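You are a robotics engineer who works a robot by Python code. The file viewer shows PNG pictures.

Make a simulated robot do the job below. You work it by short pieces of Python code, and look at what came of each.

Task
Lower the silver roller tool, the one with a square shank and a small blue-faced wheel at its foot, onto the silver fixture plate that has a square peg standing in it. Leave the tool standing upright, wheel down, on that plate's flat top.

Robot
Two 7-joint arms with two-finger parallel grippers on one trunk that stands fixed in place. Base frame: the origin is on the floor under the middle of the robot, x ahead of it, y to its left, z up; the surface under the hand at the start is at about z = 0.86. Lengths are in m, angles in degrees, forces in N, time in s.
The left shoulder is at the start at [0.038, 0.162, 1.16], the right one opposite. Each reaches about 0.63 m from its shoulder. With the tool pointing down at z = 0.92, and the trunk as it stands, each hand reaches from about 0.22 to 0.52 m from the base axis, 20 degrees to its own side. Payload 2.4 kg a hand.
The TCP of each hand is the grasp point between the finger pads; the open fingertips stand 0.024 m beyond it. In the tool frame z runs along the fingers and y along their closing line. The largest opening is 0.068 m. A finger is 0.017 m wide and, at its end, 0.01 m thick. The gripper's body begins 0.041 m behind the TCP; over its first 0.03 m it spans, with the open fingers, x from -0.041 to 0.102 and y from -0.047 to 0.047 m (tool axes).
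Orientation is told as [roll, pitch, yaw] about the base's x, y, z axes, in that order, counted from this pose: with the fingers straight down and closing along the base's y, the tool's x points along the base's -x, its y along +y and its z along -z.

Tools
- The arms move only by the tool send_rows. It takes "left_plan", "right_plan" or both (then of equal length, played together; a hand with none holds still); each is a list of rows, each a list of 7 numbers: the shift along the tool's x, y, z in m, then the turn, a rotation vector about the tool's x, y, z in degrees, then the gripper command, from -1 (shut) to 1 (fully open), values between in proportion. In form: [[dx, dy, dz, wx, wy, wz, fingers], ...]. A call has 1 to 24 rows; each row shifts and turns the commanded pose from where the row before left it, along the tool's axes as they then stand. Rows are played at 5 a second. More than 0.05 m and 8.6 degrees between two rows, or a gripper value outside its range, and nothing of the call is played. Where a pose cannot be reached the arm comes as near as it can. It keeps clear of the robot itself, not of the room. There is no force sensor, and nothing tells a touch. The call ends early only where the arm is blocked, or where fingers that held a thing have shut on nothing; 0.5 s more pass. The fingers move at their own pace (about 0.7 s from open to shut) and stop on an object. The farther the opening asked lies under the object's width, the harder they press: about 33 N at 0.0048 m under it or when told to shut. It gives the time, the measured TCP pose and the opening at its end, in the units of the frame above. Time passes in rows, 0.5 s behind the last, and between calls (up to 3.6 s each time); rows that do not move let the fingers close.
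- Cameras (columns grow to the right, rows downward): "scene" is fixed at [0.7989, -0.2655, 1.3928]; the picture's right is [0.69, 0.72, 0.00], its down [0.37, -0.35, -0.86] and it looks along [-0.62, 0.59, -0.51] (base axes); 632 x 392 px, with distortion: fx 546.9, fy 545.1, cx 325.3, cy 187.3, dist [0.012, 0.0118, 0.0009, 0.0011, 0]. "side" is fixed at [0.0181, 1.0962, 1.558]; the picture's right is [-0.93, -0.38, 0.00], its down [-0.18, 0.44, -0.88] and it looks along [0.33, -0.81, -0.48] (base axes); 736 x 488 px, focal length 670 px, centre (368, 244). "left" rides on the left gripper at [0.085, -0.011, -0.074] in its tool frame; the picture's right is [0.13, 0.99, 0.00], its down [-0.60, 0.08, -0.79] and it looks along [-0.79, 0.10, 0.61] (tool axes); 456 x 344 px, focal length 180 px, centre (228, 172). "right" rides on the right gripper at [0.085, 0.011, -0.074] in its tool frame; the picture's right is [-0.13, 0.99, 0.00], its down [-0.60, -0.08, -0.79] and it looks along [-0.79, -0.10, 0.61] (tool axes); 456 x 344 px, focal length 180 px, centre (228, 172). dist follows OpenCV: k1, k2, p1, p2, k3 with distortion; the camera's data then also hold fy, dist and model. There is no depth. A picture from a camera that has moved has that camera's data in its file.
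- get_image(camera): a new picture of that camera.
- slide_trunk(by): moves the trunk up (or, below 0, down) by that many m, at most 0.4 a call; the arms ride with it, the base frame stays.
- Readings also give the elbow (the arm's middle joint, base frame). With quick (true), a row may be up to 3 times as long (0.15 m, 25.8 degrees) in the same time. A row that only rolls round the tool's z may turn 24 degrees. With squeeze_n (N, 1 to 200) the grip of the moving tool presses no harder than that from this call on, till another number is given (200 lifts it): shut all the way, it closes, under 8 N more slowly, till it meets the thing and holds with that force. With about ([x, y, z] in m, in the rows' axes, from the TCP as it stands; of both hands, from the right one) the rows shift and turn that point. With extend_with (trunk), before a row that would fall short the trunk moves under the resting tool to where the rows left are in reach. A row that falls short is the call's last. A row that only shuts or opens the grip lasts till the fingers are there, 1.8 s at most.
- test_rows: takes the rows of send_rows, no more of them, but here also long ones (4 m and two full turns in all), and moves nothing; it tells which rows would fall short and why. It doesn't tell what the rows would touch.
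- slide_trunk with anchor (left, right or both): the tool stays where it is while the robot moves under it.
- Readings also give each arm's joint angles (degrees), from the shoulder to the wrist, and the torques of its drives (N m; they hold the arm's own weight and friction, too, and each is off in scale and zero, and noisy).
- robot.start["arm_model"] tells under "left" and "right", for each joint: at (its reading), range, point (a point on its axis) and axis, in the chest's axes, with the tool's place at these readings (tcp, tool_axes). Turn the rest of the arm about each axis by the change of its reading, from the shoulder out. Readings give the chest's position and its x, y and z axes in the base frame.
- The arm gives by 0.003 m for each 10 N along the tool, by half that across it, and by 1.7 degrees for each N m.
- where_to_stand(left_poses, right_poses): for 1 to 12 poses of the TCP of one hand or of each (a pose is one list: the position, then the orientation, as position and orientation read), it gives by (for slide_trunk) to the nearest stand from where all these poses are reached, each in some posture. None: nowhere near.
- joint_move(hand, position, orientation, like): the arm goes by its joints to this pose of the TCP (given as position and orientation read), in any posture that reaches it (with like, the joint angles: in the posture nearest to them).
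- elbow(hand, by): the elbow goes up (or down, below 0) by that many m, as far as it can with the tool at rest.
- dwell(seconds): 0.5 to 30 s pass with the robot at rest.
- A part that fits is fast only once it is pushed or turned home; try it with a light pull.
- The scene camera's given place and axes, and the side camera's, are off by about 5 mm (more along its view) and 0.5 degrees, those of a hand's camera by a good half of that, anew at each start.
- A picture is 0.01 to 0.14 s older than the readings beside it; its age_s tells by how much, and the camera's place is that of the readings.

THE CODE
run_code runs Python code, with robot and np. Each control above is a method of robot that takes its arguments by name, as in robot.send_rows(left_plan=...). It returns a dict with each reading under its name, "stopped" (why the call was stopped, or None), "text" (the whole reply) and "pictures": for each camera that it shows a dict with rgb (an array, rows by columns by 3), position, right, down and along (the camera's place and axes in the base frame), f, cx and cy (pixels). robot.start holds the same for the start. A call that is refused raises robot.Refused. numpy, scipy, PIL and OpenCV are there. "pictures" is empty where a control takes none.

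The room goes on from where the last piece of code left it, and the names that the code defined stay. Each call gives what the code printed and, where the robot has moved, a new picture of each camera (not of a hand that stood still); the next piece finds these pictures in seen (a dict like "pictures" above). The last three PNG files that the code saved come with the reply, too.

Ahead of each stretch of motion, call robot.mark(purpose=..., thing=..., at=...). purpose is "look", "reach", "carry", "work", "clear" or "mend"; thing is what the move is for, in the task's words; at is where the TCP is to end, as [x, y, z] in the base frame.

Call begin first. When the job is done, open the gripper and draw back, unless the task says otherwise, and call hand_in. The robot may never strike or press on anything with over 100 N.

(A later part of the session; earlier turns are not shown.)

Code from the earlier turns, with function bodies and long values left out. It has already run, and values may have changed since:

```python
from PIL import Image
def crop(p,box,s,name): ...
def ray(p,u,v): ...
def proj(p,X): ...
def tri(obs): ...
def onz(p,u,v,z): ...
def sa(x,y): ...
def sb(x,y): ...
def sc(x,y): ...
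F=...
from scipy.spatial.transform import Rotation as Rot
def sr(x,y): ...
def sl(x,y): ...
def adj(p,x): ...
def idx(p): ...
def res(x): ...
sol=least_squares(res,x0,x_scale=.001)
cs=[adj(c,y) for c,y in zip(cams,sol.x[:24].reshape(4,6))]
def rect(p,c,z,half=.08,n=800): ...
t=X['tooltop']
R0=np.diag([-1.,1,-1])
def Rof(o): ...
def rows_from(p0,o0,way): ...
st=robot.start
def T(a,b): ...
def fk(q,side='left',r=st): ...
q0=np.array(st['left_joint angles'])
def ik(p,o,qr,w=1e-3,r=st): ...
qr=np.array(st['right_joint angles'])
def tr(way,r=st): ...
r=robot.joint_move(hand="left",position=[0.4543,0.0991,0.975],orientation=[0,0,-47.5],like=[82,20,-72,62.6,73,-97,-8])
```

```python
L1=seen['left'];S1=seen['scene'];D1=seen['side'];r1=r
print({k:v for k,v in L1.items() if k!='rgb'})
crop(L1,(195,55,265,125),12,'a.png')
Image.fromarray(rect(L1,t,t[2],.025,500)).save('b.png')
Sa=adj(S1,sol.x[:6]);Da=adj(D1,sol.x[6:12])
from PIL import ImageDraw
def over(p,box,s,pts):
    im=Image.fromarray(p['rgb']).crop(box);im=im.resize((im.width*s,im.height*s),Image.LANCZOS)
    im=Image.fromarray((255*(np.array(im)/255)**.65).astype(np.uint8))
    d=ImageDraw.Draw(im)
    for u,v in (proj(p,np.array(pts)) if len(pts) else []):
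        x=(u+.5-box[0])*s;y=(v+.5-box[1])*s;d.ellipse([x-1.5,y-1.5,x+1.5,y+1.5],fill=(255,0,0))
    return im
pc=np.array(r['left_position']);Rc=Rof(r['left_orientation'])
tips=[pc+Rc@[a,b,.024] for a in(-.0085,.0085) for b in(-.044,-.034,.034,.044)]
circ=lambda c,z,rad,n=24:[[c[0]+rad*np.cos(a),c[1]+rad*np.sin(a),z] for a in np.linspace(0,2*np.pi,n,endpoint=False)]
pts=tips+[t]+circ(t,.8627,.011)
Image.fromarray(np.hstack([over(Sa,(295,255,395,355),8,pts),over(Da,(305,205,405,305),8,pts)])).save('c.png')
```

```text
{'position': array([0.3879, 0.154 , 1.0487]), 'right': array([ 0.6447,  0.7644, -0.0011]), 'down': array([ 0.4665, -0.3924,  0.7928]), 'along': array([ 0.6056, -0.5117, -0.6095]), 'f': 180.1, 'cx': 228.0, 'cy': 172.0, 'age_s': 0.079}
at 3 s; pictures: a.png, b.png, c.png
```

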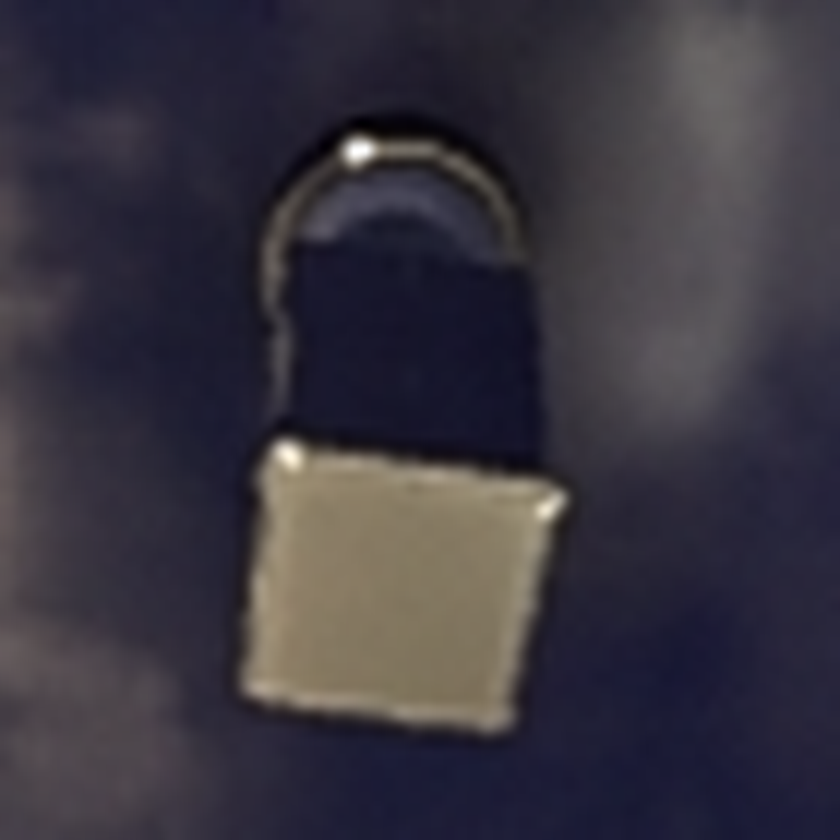

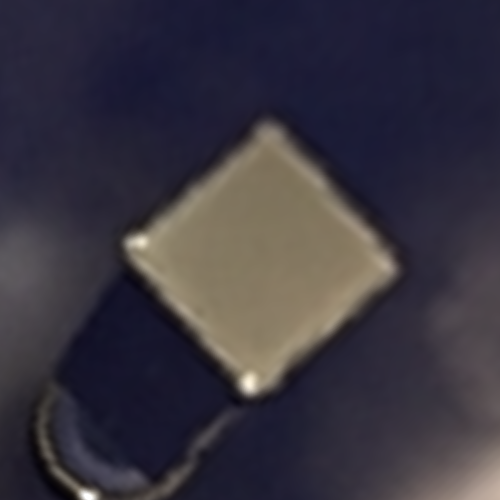

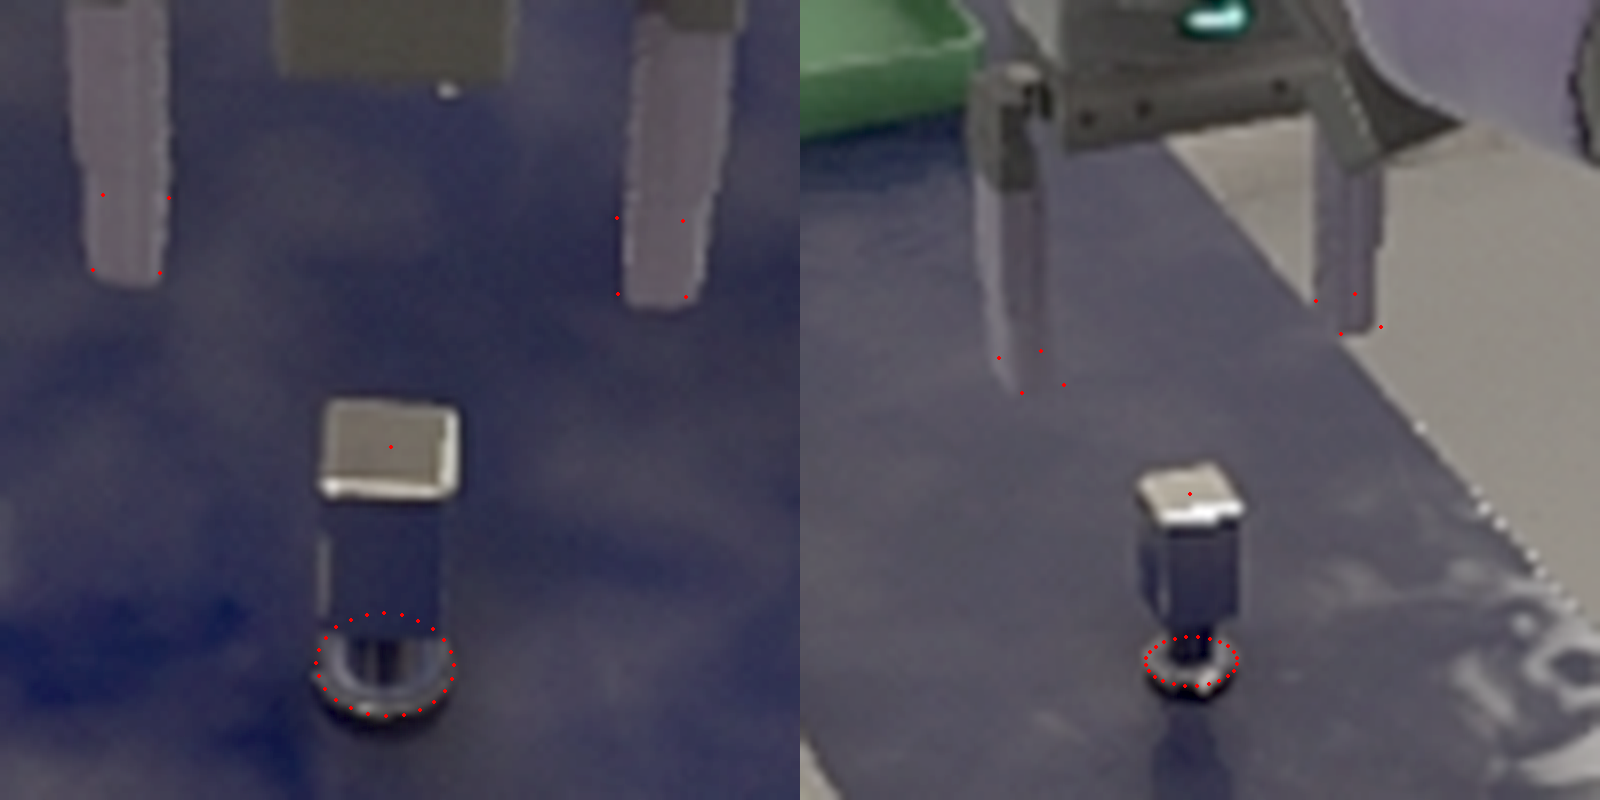

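```python
G=np.array([0.4538,0.0985,0.904]);oG=[0,0,-48.5]
way=[(G,oG,1),(G+[0,0,.04],oG,1),([0.445,0.18,0.99],oG,1),([0.413,0.411,0.99],[0,0,-45],1),([0.413,0.411,0.935],[0,0,-45],1),([0.413,0.411,1.0],[0,0,-45],1)]
txt=tr(way,r);print(txt)
def ease(n): return (1-np.cos(np.pi*np.arange(1,n+1)/n))/2
if 'every row' in txt:
    p0=np.array(r['left_position']);o0=np.array(r['left_orientation'])
    way=[(p0+(G-p0)*s,o0+(np.array(oG)-o0)*s,0.2) for s in ease(6)]
    r=robot.send_rows(left_plan=rows_from(p0,o0,way));print(r['text'])
```

```text
every row is in reach
t: 5.0
left_position: [0.4548, 0.0988, 0.904]
left_orientation: [-0.3, 0.2, -48.4]
left_opening: 0.0412
left_joint angles: [73.1, 18.5, -70.8, 59.7, 66.7, -89.9, -10.6]
left_joint torques: [9.11, -0.54, 4.11, 0.99, -0.04, 0.02, -0.08]
left_elbow: [0.261, 0.2125, 1.0826]
right_position: [0.3782, 0.0151, 1.1993]
right_orientation: [-0.1, 0.1, 0.1]
right_opening: 0.0682
right_joint angles: [119.2, 2.4, -76.2, 57.2, -75.7, 115.1, -119.0]
right_joint torques: [12.6, 1.69, 2.0, -0.29, 0.06, -0.03, -0.07]
right_elbow: [0.2525, -0.1483, 1.2677]
left joints allow a turn about the tool's z of: [160.0, -190.0]
trunk travel left (down, up): [-0.374, 0.475]
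chest position: [0.025, 0.0, 1.1611]
chest axes: [[0.9968, -0.0001, -0.08], [0.0, 1.0, -0.0007], [0.08, 0.0007, 0.9968]]
at 5 s; pictures: scene, left, side
```

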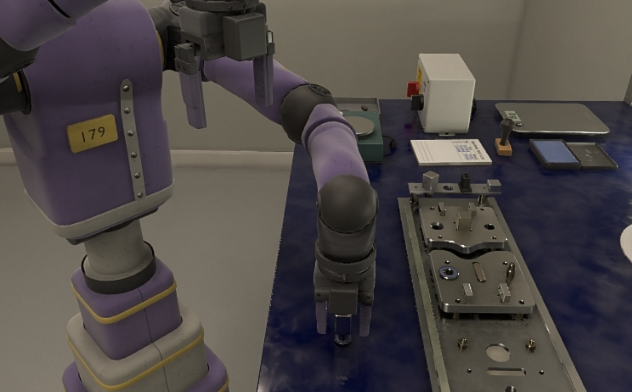

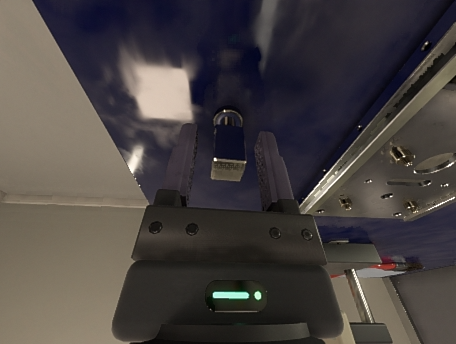

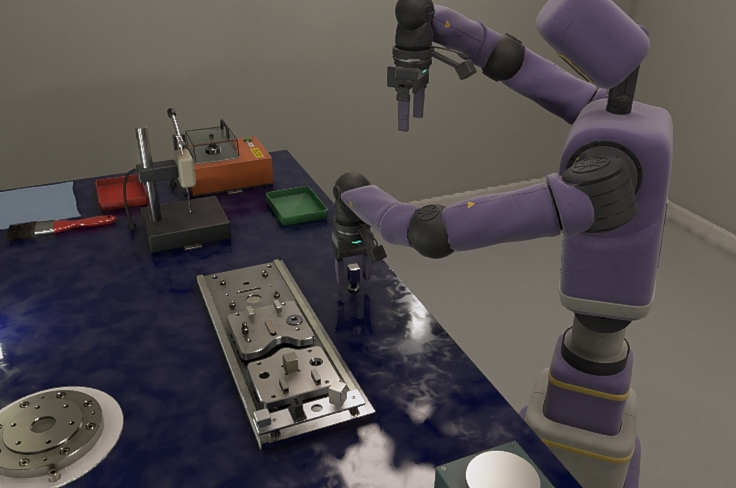

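```python
L2=seen['left'];S2=seen['scene'];D2=seen['side'];r2=r
over(L2,(180,95,280,195),10,[]).save('a.png')
Sa=adj(S2,sol.x[:6]);Da=adj(D2,sol.x[6:12])
pts=circ(t,.8627,.011)+circ(t,.8557,.011)
Image.fromarray(np.hstack([over(Sa,(308,290,378,360),11,pts),over(Da,(320,240,390,310),11,pts)])).save('c.png')
Image.fromarray(rect(L2,t,t[2],.025,500)).save('b.png')
```

```text
at 5 s; pictures: a.png, c.png, b.png
```

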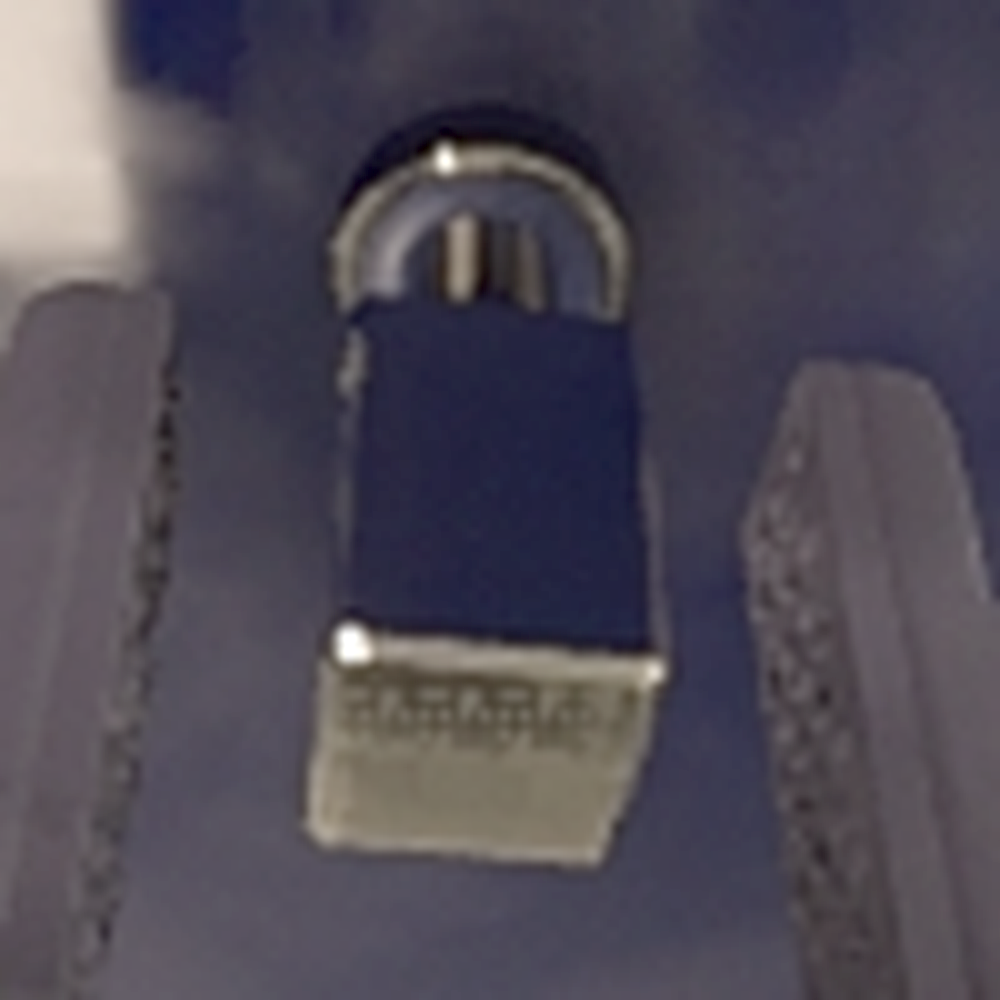

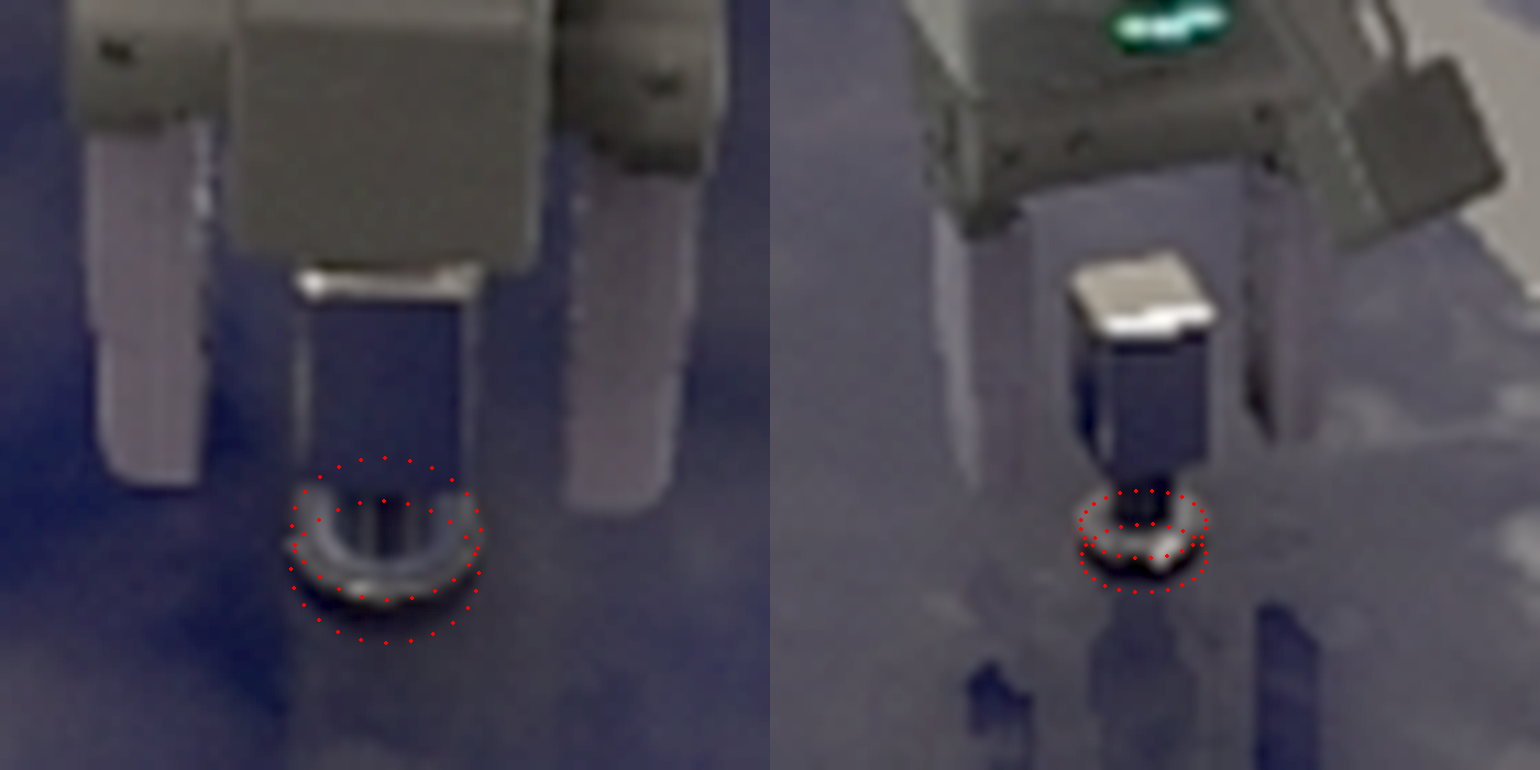

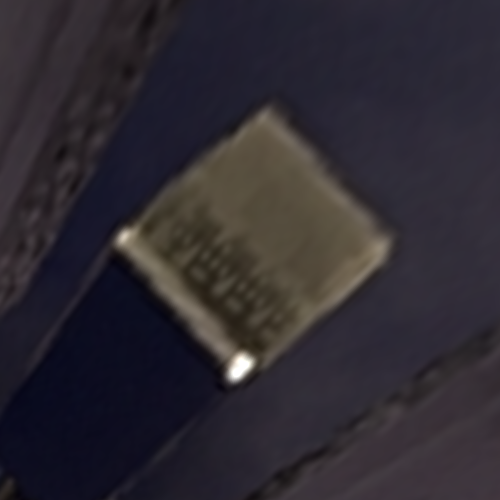

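```python
r=robot.send_rows(left_plan=[[0,0,0,0,0,0,-1]],squeeze_n=20)
r3=r;L3=r['pictures'].get('left');print(r['left_position'],r['left_orientation'],r['left_opening'],r['stopped'])
cmd_p=np.array([0.4543,0.0991,0.975])+(G-np.array(r1['left_position']));cmd_o=np.array([0,0,-48.5])
if 0.015<r['left_opening']<0.023:
    spot=np.array([0.4126,0.4112])
    robot.mark(purpose="carry",thing="silver roller tool onto the fixture plate with the square peg",at=[*map(float,spot),0.937])
    from scipy.interpolate import BSpline
    a=cmd_p;b=np.array([*spot,0.955])
    cp=np.array([a,a+[0,0,.03],[a[0],a[1]+.01,.992],[(a[0]+b[0])/2,(a[1]+b[1])/2,.998],[b[0],b[1],.998],b+[0,0,.02],b])
    sp=BSpline([0,0,0,0,.25,.5,.75,1,1,1,1],cp,3);u=np.linspace(0,1,500);Q=sp(u)
    sl_=np.r_[0,np.cumsum(np.linalg.norm(np.diff(Q,axis=0),axis=1))]
    oP=np.array([0,0,-45.])
    way=[(sp(np.interp(s*sl_[-1],sl_,u)),cmd_o+(oP-cmd_o)*s,-1) for s in ease(18)]
    rows=rows_from(cmd_p,cmd_o,way)
    txt=robot.test_rows(left_plan=rows)['text'];print(txt)
    if 'every row' in txt:
        r=robot.send_rows(left_plan=rows);print(r['text']);cmd_p=b;cmd_o=oP
```

```text
[0.453, 0.0978, 0.9044] [0.1, -0.1, -48.5] 0.0188 None
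every row is in reach
t: 10.8
left_position: [0.412, 0.4107, 0.9562]
left_orientation: [0.1, 0.0, -45.0]
left_opening: 0.0188
left_joint angles: [76.2, 53.9, -61.4, 46.1, 72.7, -92.1, -55.7]
left_joint torques: [7.18, 2.57, 3.67, 0.62, 0.01, -0.07, -0.11]
left_elbow: [0.1943, 0.3413, 1.1233]
right_position: [0.3782, 0.0155, 1.1993]
right_orientation: [-0.1, 0.1, 0.1]
right_opening: 0.0682
right_joint angles: [119.1, 2.7, -76.1, 57.4, -75.7, 115.1, -119.2]
right_joint torques: [12.76, 1.89, 2.06, 0.0, 0.07, 0.0, -0.04]
right_elbow: [0.2521, -0.1474, 1.2651]
left joints allow a turn about the tool's z of: [110.0, -230.0]
trunk travel left (down, up): [-0.374, 0.475]
chest position: [0.0238, 0.003, 1.1606]
chest axes: [[0.9968, -0.0002, -0.0798], [0.0, 1.0, -0.0024], [0.0798, 0.0024, 0.9968]]
at 11 s; pictures: scene, left, side
```

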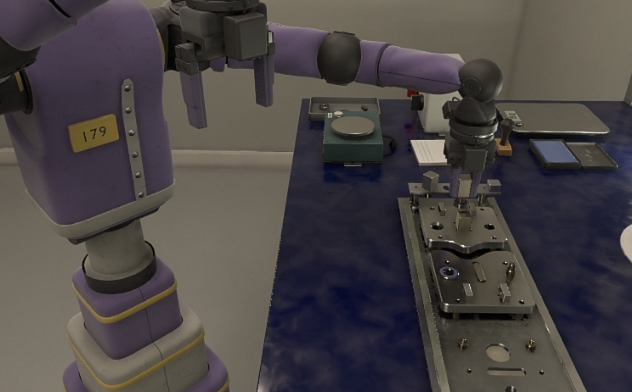

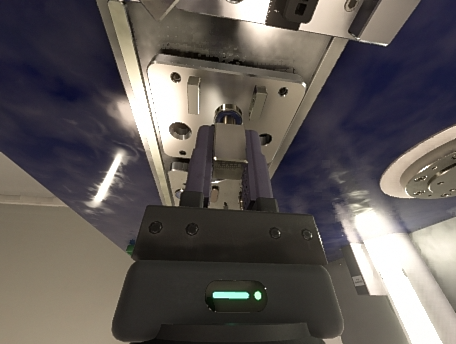

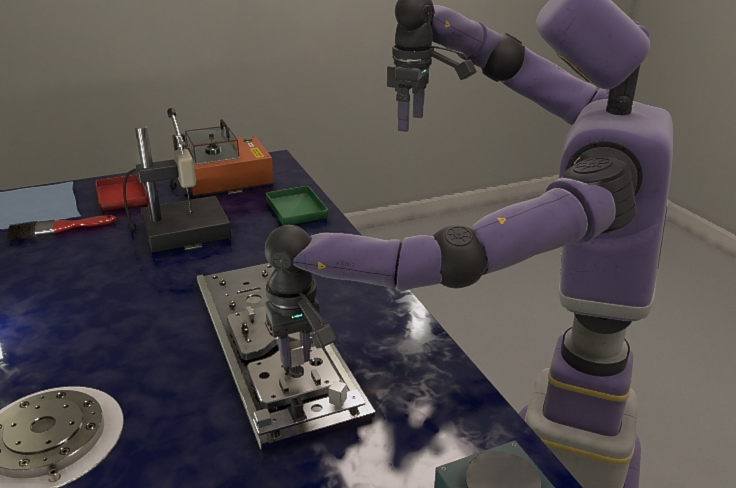

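```python
L4=seen['left'];S4=adj(seen['scene'],sol.x[:6]);D4=adj(seen['side'],sol.x[6:12]);r4=r
pc=np.array(r['left_position'])
over(L4,(140,45,320,185),7,circ(pc,.8905,.011)).save('a.png')
zb=pc[2]-(0.9044-0.8575)
pts=circ(pc,.8905,.011)+circ(pc,zb,.011,12)
Image.fromarray(np.hstack([over(S4,(430,168,500,238),11,pts),over(D4,(262,335,332,405),11,pts)])).save('c.png')
Image.fromarray(np.hstack([over(L3,(190,95,270,195),8,[]),over(L4,(190,95,270,195),8,[])])).save('b.png')
```

```text
Traceback (most recent call last):
  File "code13", line 8, in <module>
    Image.fromarray(np.hstack([over(L3,(190,95,270,195),8,[]),over(L4,(190,95,270,195),8,[])])).save('b.png')
                               ~~~~^^^^^^^^^^^^^^^^^^^^^^^^^^
  File "code9", line 9, in over
    im=Image.fromarray(p['rgb']).crop(box);im=im.resize((im.width*s,im.height*s),Image.LANCZOS)
                       ~^^^^^^^
TypeError: 'NoneType' object is not subscriptable
at 11 s; pictures: a.png, c.png
```

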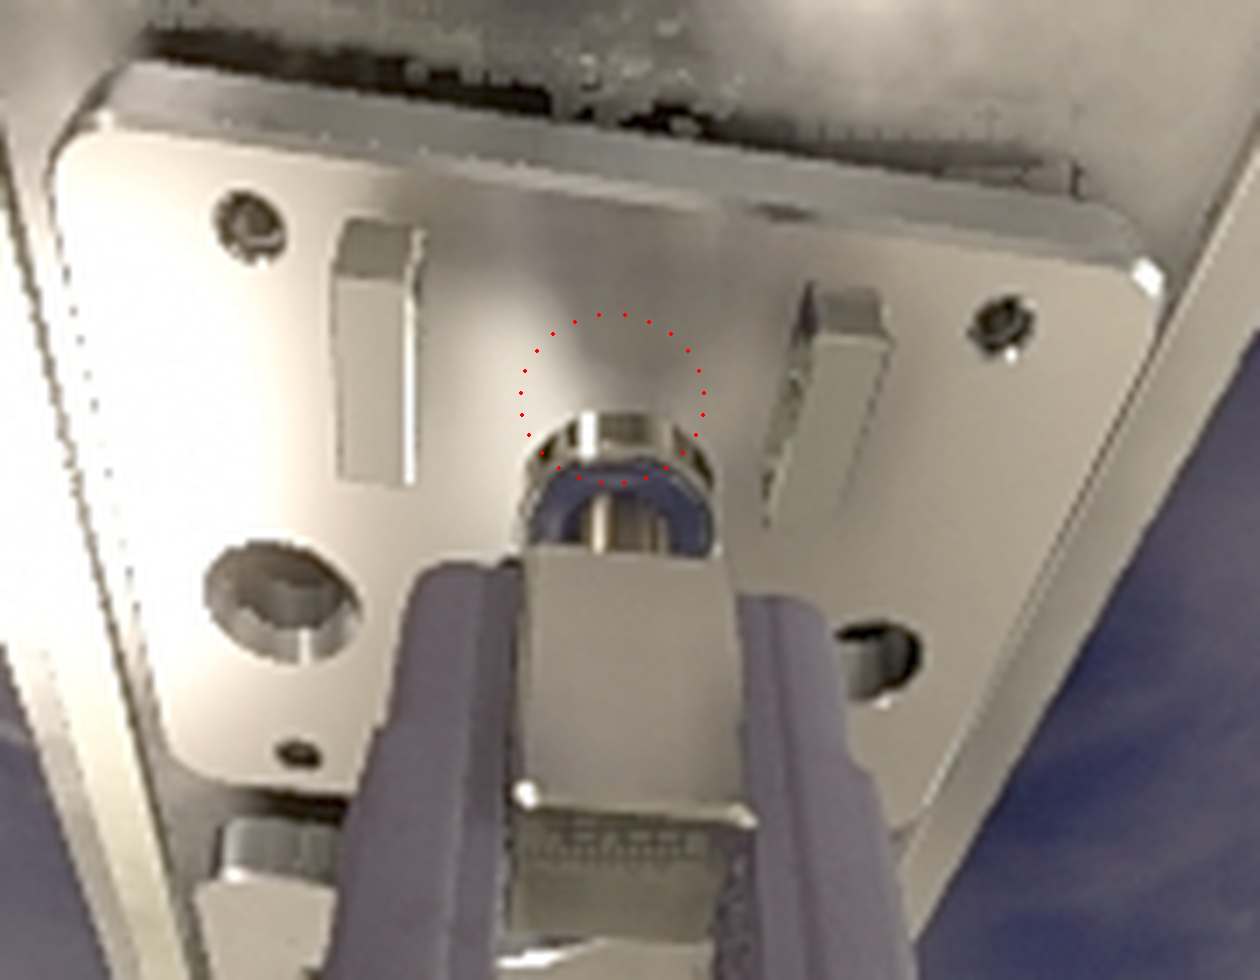

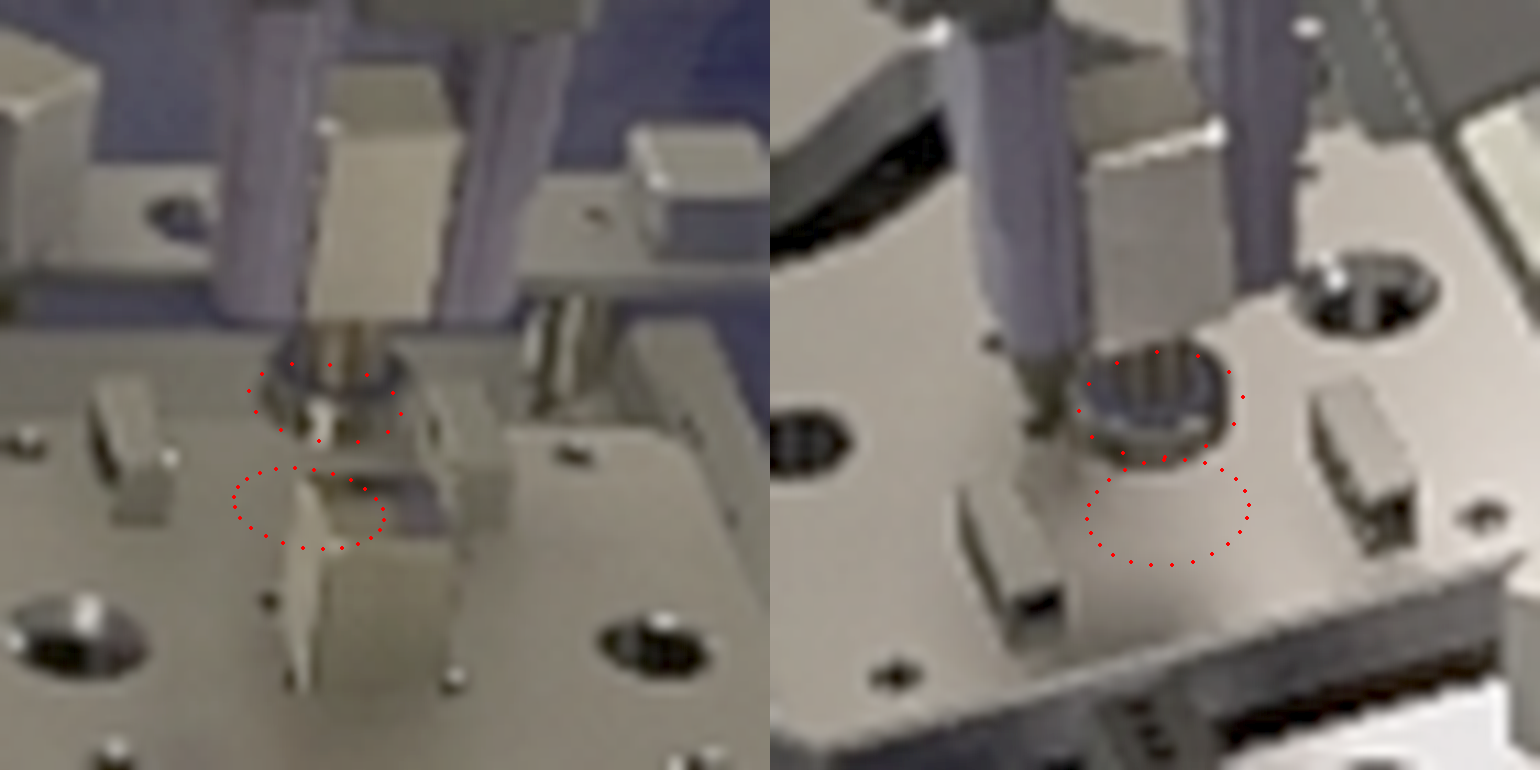

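```python
def l4(x,y):return (L4,140+x/7-.5,45+y/7-.5)
zs=[]
for n,uv in dict(s3=(250,227),s4=(1002,325),holeA=(283,601),s1=(297,755)).items():
    Y=tri([l4(*uv)]+[(cs[idx(p)],u,v) for p,u,v in F[n][:2]]);print(n,Y[0],onz(*l4(*uv),.8905));zs.append(Y[0][2])
if abs(np.mean(zs)-.8905)<.002:
    b=np.array([*spot,0.936])
    way=[(cmd_p+(b-cmd_p)*s,cmd_o,-1) for s in (.15,.4,.63,.8,.92,1)]
    r=robot.send_rows(left_plan=rows_from(cmd_p,cmd_o,way));print(r['text']);cmd_p=b
```

```text
s3 [0.3722 0.3938 0.8905] [0.3722 0.3927 0.8905]
s4 [0.4312 0.4522 0.8902] [0.4312 0.4518 0.8905]
holeA [0.4078 0.3574 0.8907] [0.4078 0.3564 0.8905]
s1 [0.4295 0.3362 0.8908] [0.4294 0.3344 0.8905]
t: 12.3
left_position: [0.4122, 0.4111, 0.9373]
left_orientation: [0.1, 0.0, -45.0]
left_opening: 0.0188
left_joint angles: [74.0, 52.7, -61.2, 43.9, 72.7, -89.3, -56.7]
left_joint torques: [6.87, 2.16, 2.82, 0.76, -0.07, 0.07, -0.07]
left_elbow: [0.1959, 0.3399, 1.1159]
right_position: [0.3778, 0.0153, 1.1995]
right_orientation: [-0.1, 0.1, 0.1]
right_opening: 0.0682
right_joint angles: [119.1, 2.7, -76.2, 57.3, -75.7, 115.1, -119.2]
right_joint torques: [12.33, 1.49, 1.81, -0.25, -0.03, 0.0, -0.07]
right_elbow: [0.2521, -0.1474, 1.2651]
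left joints allow a turn about the tool's z of: [110.0, -230.0]
trunk travel left (down, up): [-0.374, 0.475]
chest position: [0.0241, 0.0036, 1.161]
chest axes: [[0.9969, -0.0001, -0.0792], [0.0, 1.0, -0.0022], [0.0792, 0.0022, 0.9969]]
at 12 s; pictures: scene, left, side
```

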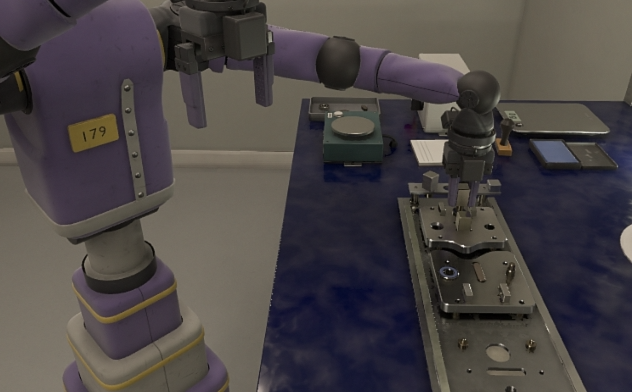

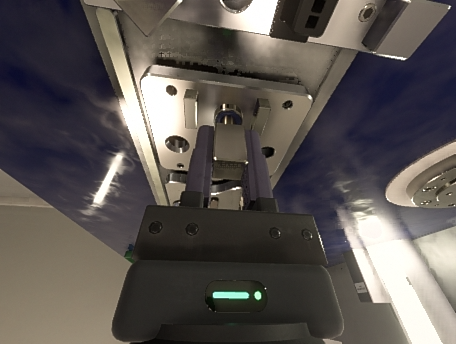

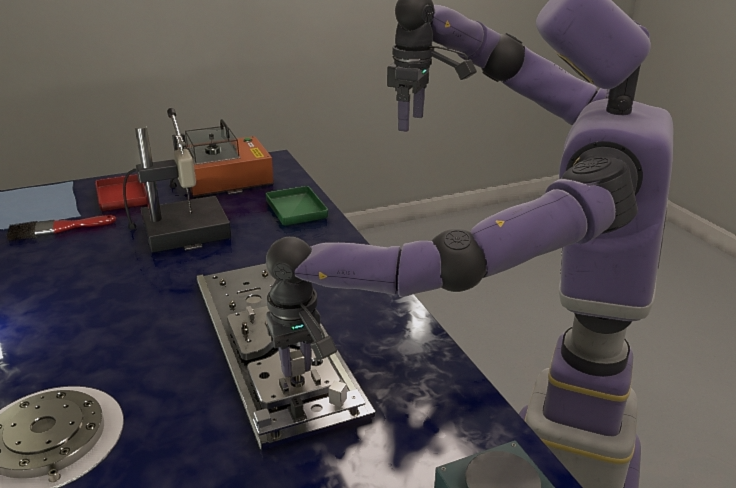

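```python
L5=seen['left'];S5=adj(seen['scene'],sol.x[:6]);D5=adj(seen['side'],sol.x[6:12]);r5=r
pc=np.array(r['left_position'])
Image.fromarray(np.hstack([over(L4,(190,80,270,190),9,[]),over(L5,(190,80,270,190),9,[])])).save('a.png')
Image.fromarray(np.hstack([over(D5,(272,350,322,405),15,[]),over(D5,(272,350,322,405),15,circ(pc,.8905,.011))])).save('c.png')
# table height from mirror images / fixture base corners
over(D2,(325,255,385,325),14,[]).save('b.png')
```

```text
at 12 s; pictures: a.png, c.png, b.png
```

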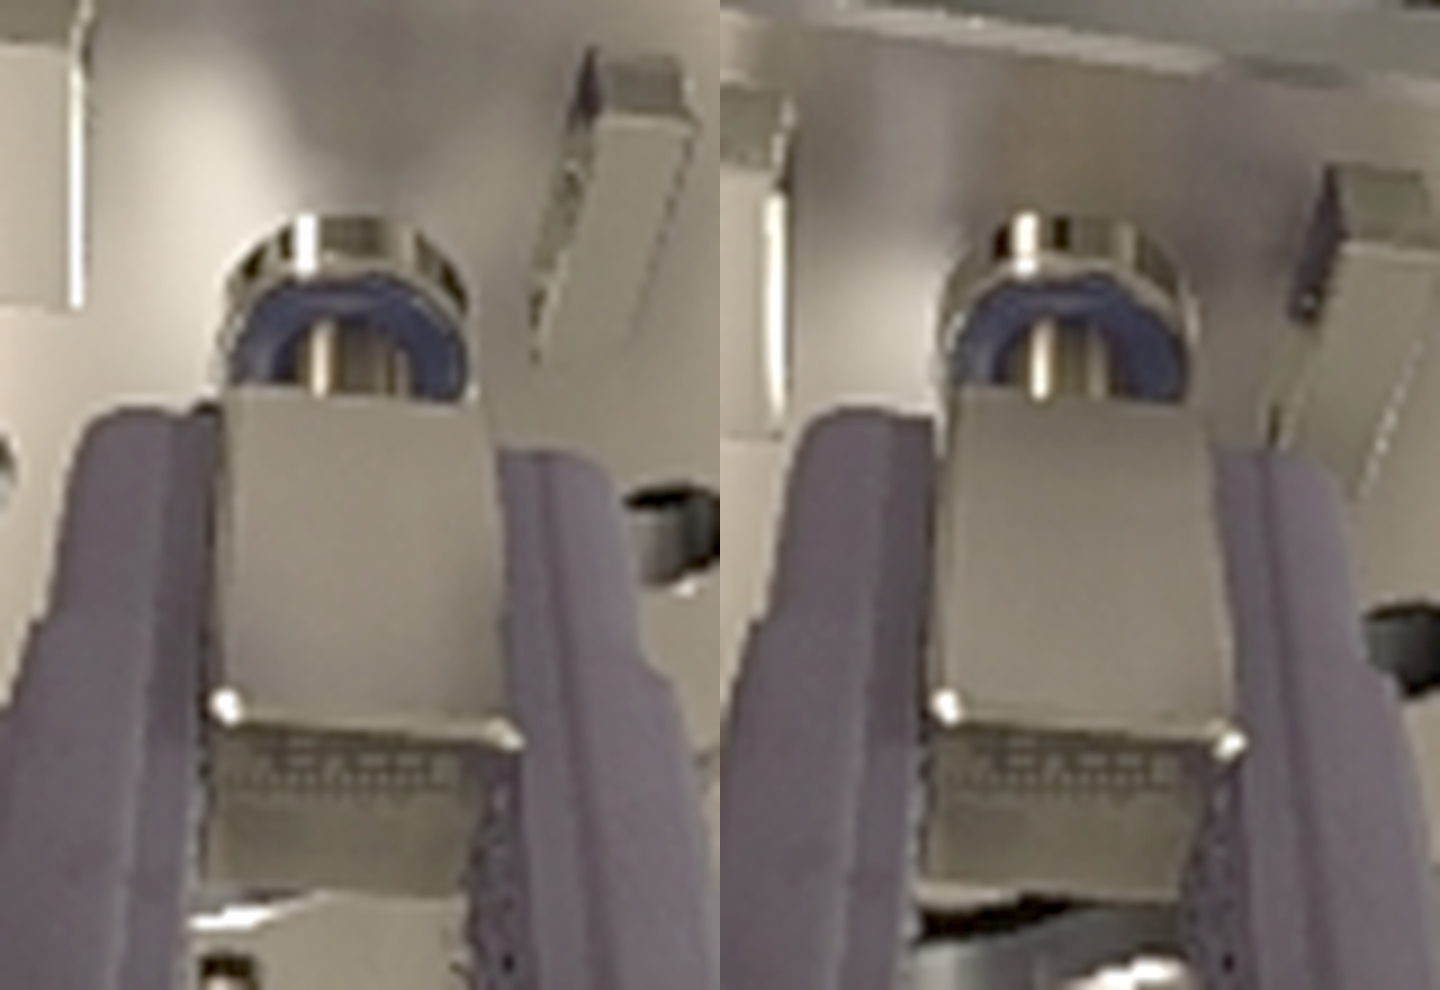

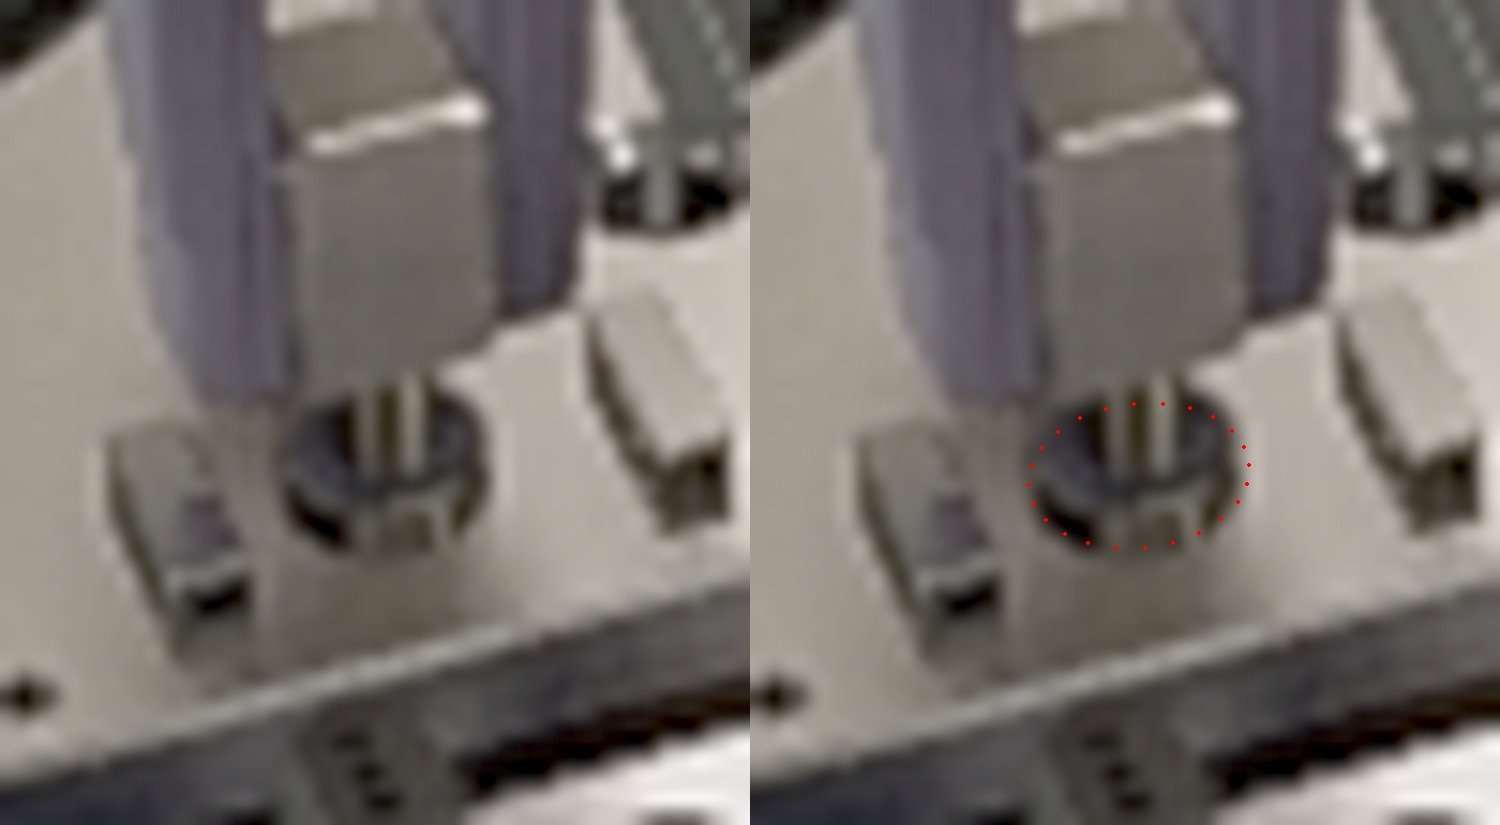

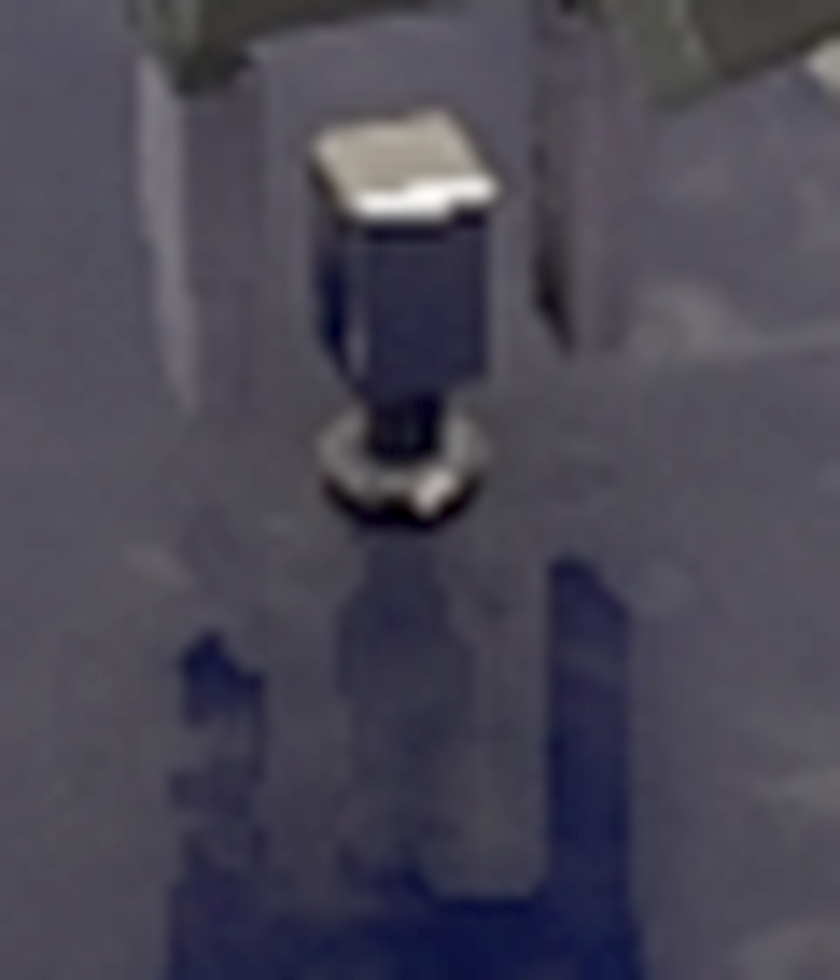

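```python
b=cmd_p-[0,0,.0015]
r=robot.send_rows(left_plan=rows_from(cmd_p,cmd_o,[(b,cmd_o,-1)]));print(r['text']);cmd_p=b
```

```text
t: 12.7
left_position: [0.4123, 0.4111, 0.9373]
left_orientation: [0.1, 0.0, -44.7]
left_opening: 0.0188
left_joint angles: [74.2, 52.3, -61.3, 43.0, 72.5, -89.2, -57.1]
left_joint torques: [5.86, 1.11, 2.12, 0.53, 0.02, 0.13, -0.09]
left_elbow: [0.2005, 0.3393, 1.1159]
right_position: [0.3775, 0.0151, 1.1995]
right_orientation: [-0.1, 0.1, 0.1]
right_opening: 0.0682
right_joint angles: [119.1, 2.6, -76.2, 57.0, -75.8, 115.1, -119.4]
right_joint torques: [11.99, 1.4, 1.89, -0.28, -0.04, -0.03, -0.06]
right_elbow: [0.2531, -0.1447, 1.2693]
left joints allow a turn about the tool's z of: [110.0, -230.0]
trunk travel left (down, up): [-0.374, 0.475]
chest position: [0.0232, 0.0018, 1.1602]
chest axes: [[0.9969, 0.0, -0.0786], [-0.0001, 1.0, -0.0017], [0.0786, 0.0017, 0.9969]]
at 13 s; pictures: scene, side
```

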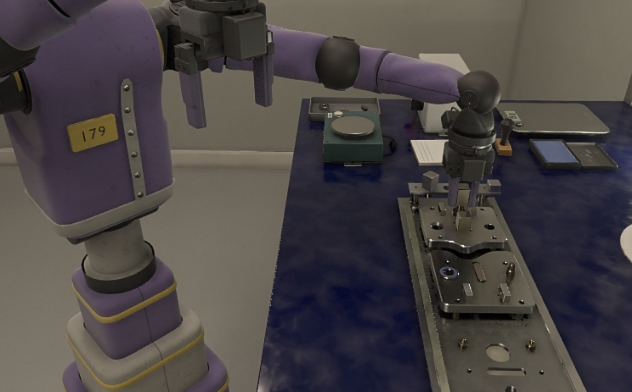

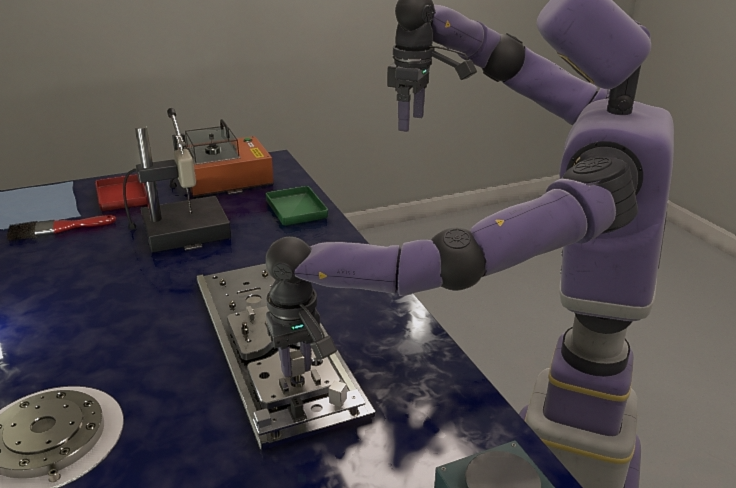

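```python
end=np.array([0.375,0.385,1.05])
robot.mark(purpose="clear",thing="silver roller tool",at=[*map(float,end)])
way=[(cmd_p,cmd_o,.3)]+[(cmd_p+[0,0,dz],cmd_o,g) for dz,g in((.006,.5),(.02,.8),(.042,1),(.066,1))]+[(np.array([.403,.4045,1.023]),cmd_o,1),(np.array([.389,.395,1.039]),cmd_o,1),(np.array([.379,.388,1.047]),cmd_o,1),(end,cmd_o,1)]
rows=rows_from(cmd_p,cmd_o,way);rows[0]=[0,0,0,0,0,0,.3]
txt=robot.test_rows(left_plan=rows)['text'];print(txt)
if 'every row' in txt:
    r=robot.send_rows(left_plan=rows);print(r['text'])
```

```text
every row is in reach
t: 15.8
left_position: [0.3754, 0.3845, 1.0507]
left_orientation: [-0.3, 0.1, -44.8]
left_opening: 0.0676
left_joint angles: [85.0, 65.9, -61.1, 72.6, 79.9, -108.3, -40.7]
left_joint torques: [6.47, 0.9, 4.54, 0.44, -0.12, -0.05, -0.08]
left_elbow: [0.157, 0.3732, 1.155]
right_position: [0.3781, 0.0155, 1.1993]
right_orientation: [-0.1, 0.1, 0.1]
right_opening: 0.0682
right_joint angles: [119.0, 2.8, -76.2, 57.4, -75.8, 115.0, -119.2]
right_joint torques: [12.61, 2.13, 2.02, 0.0, 0.07, 0.0, -0.05]
right_elbow: [0.2542, -0.1491, 1.2663]
left joints allow a turn about the tool's z of: [130.0, -210.0]
trunk travel left (down, up): [-0.374, 0.475]
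chest position: [0.0237, 0.0041, 1.162]
chest axes: [[0.9969, -0.0002, -0.0791], [0.0, 1.0, -0.0024], [0.0791, 0.0024, 0.9969]]
at 16 s; pictures: scene, left, side
```

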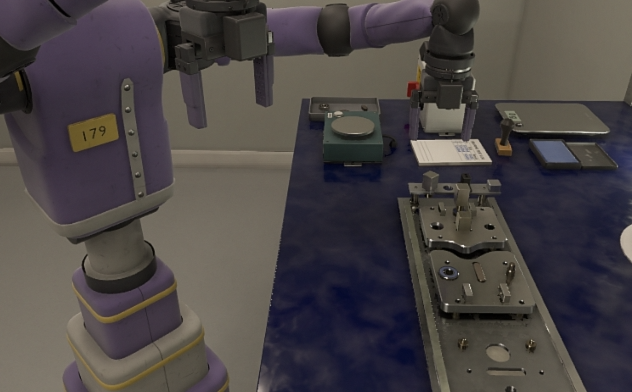

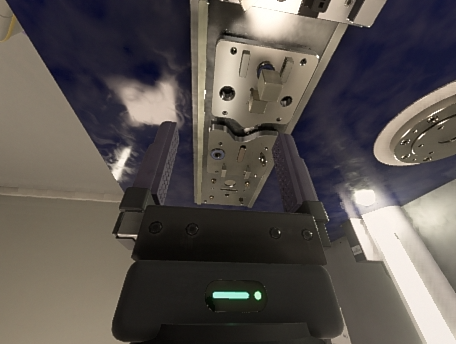

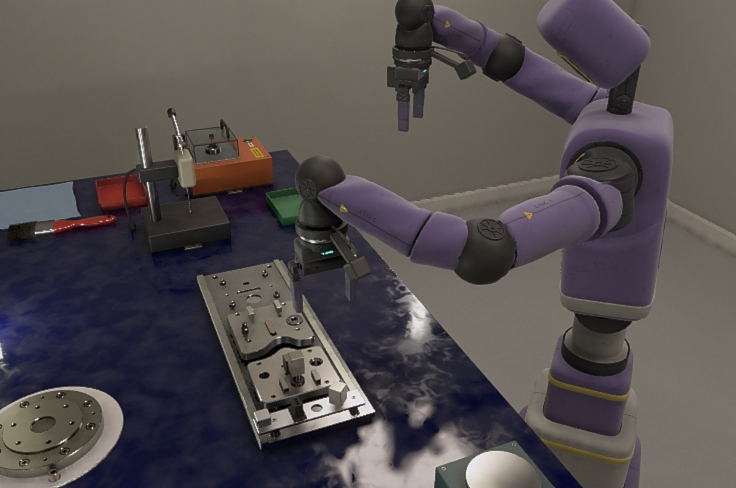

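```python
S6=adj(seen['scene'],sol.x[:6]);D6=adj(seen['side'],sol.x[6:12])
pts=[[.4126,.4115,.9425]]+circ([.4126,.4115],.8905,.011,12)
Image.fromarray(np.hstack([over(cs[1],(240,330,360,450),6,[]),over(D6,(240,330,360,450),6,pts)])).save('a.png')
Image.fromarray(np.hstack([over(cs[0],(400,160,520,280),6,[]),over(S6,(400,160,520,280),6,pts)])).save('b.png')
over(seen['left'],(205,30,325,150),7,[]).save('c.png')
```

```text
at 16 s; pictures: a.png, b.png, c.png
```

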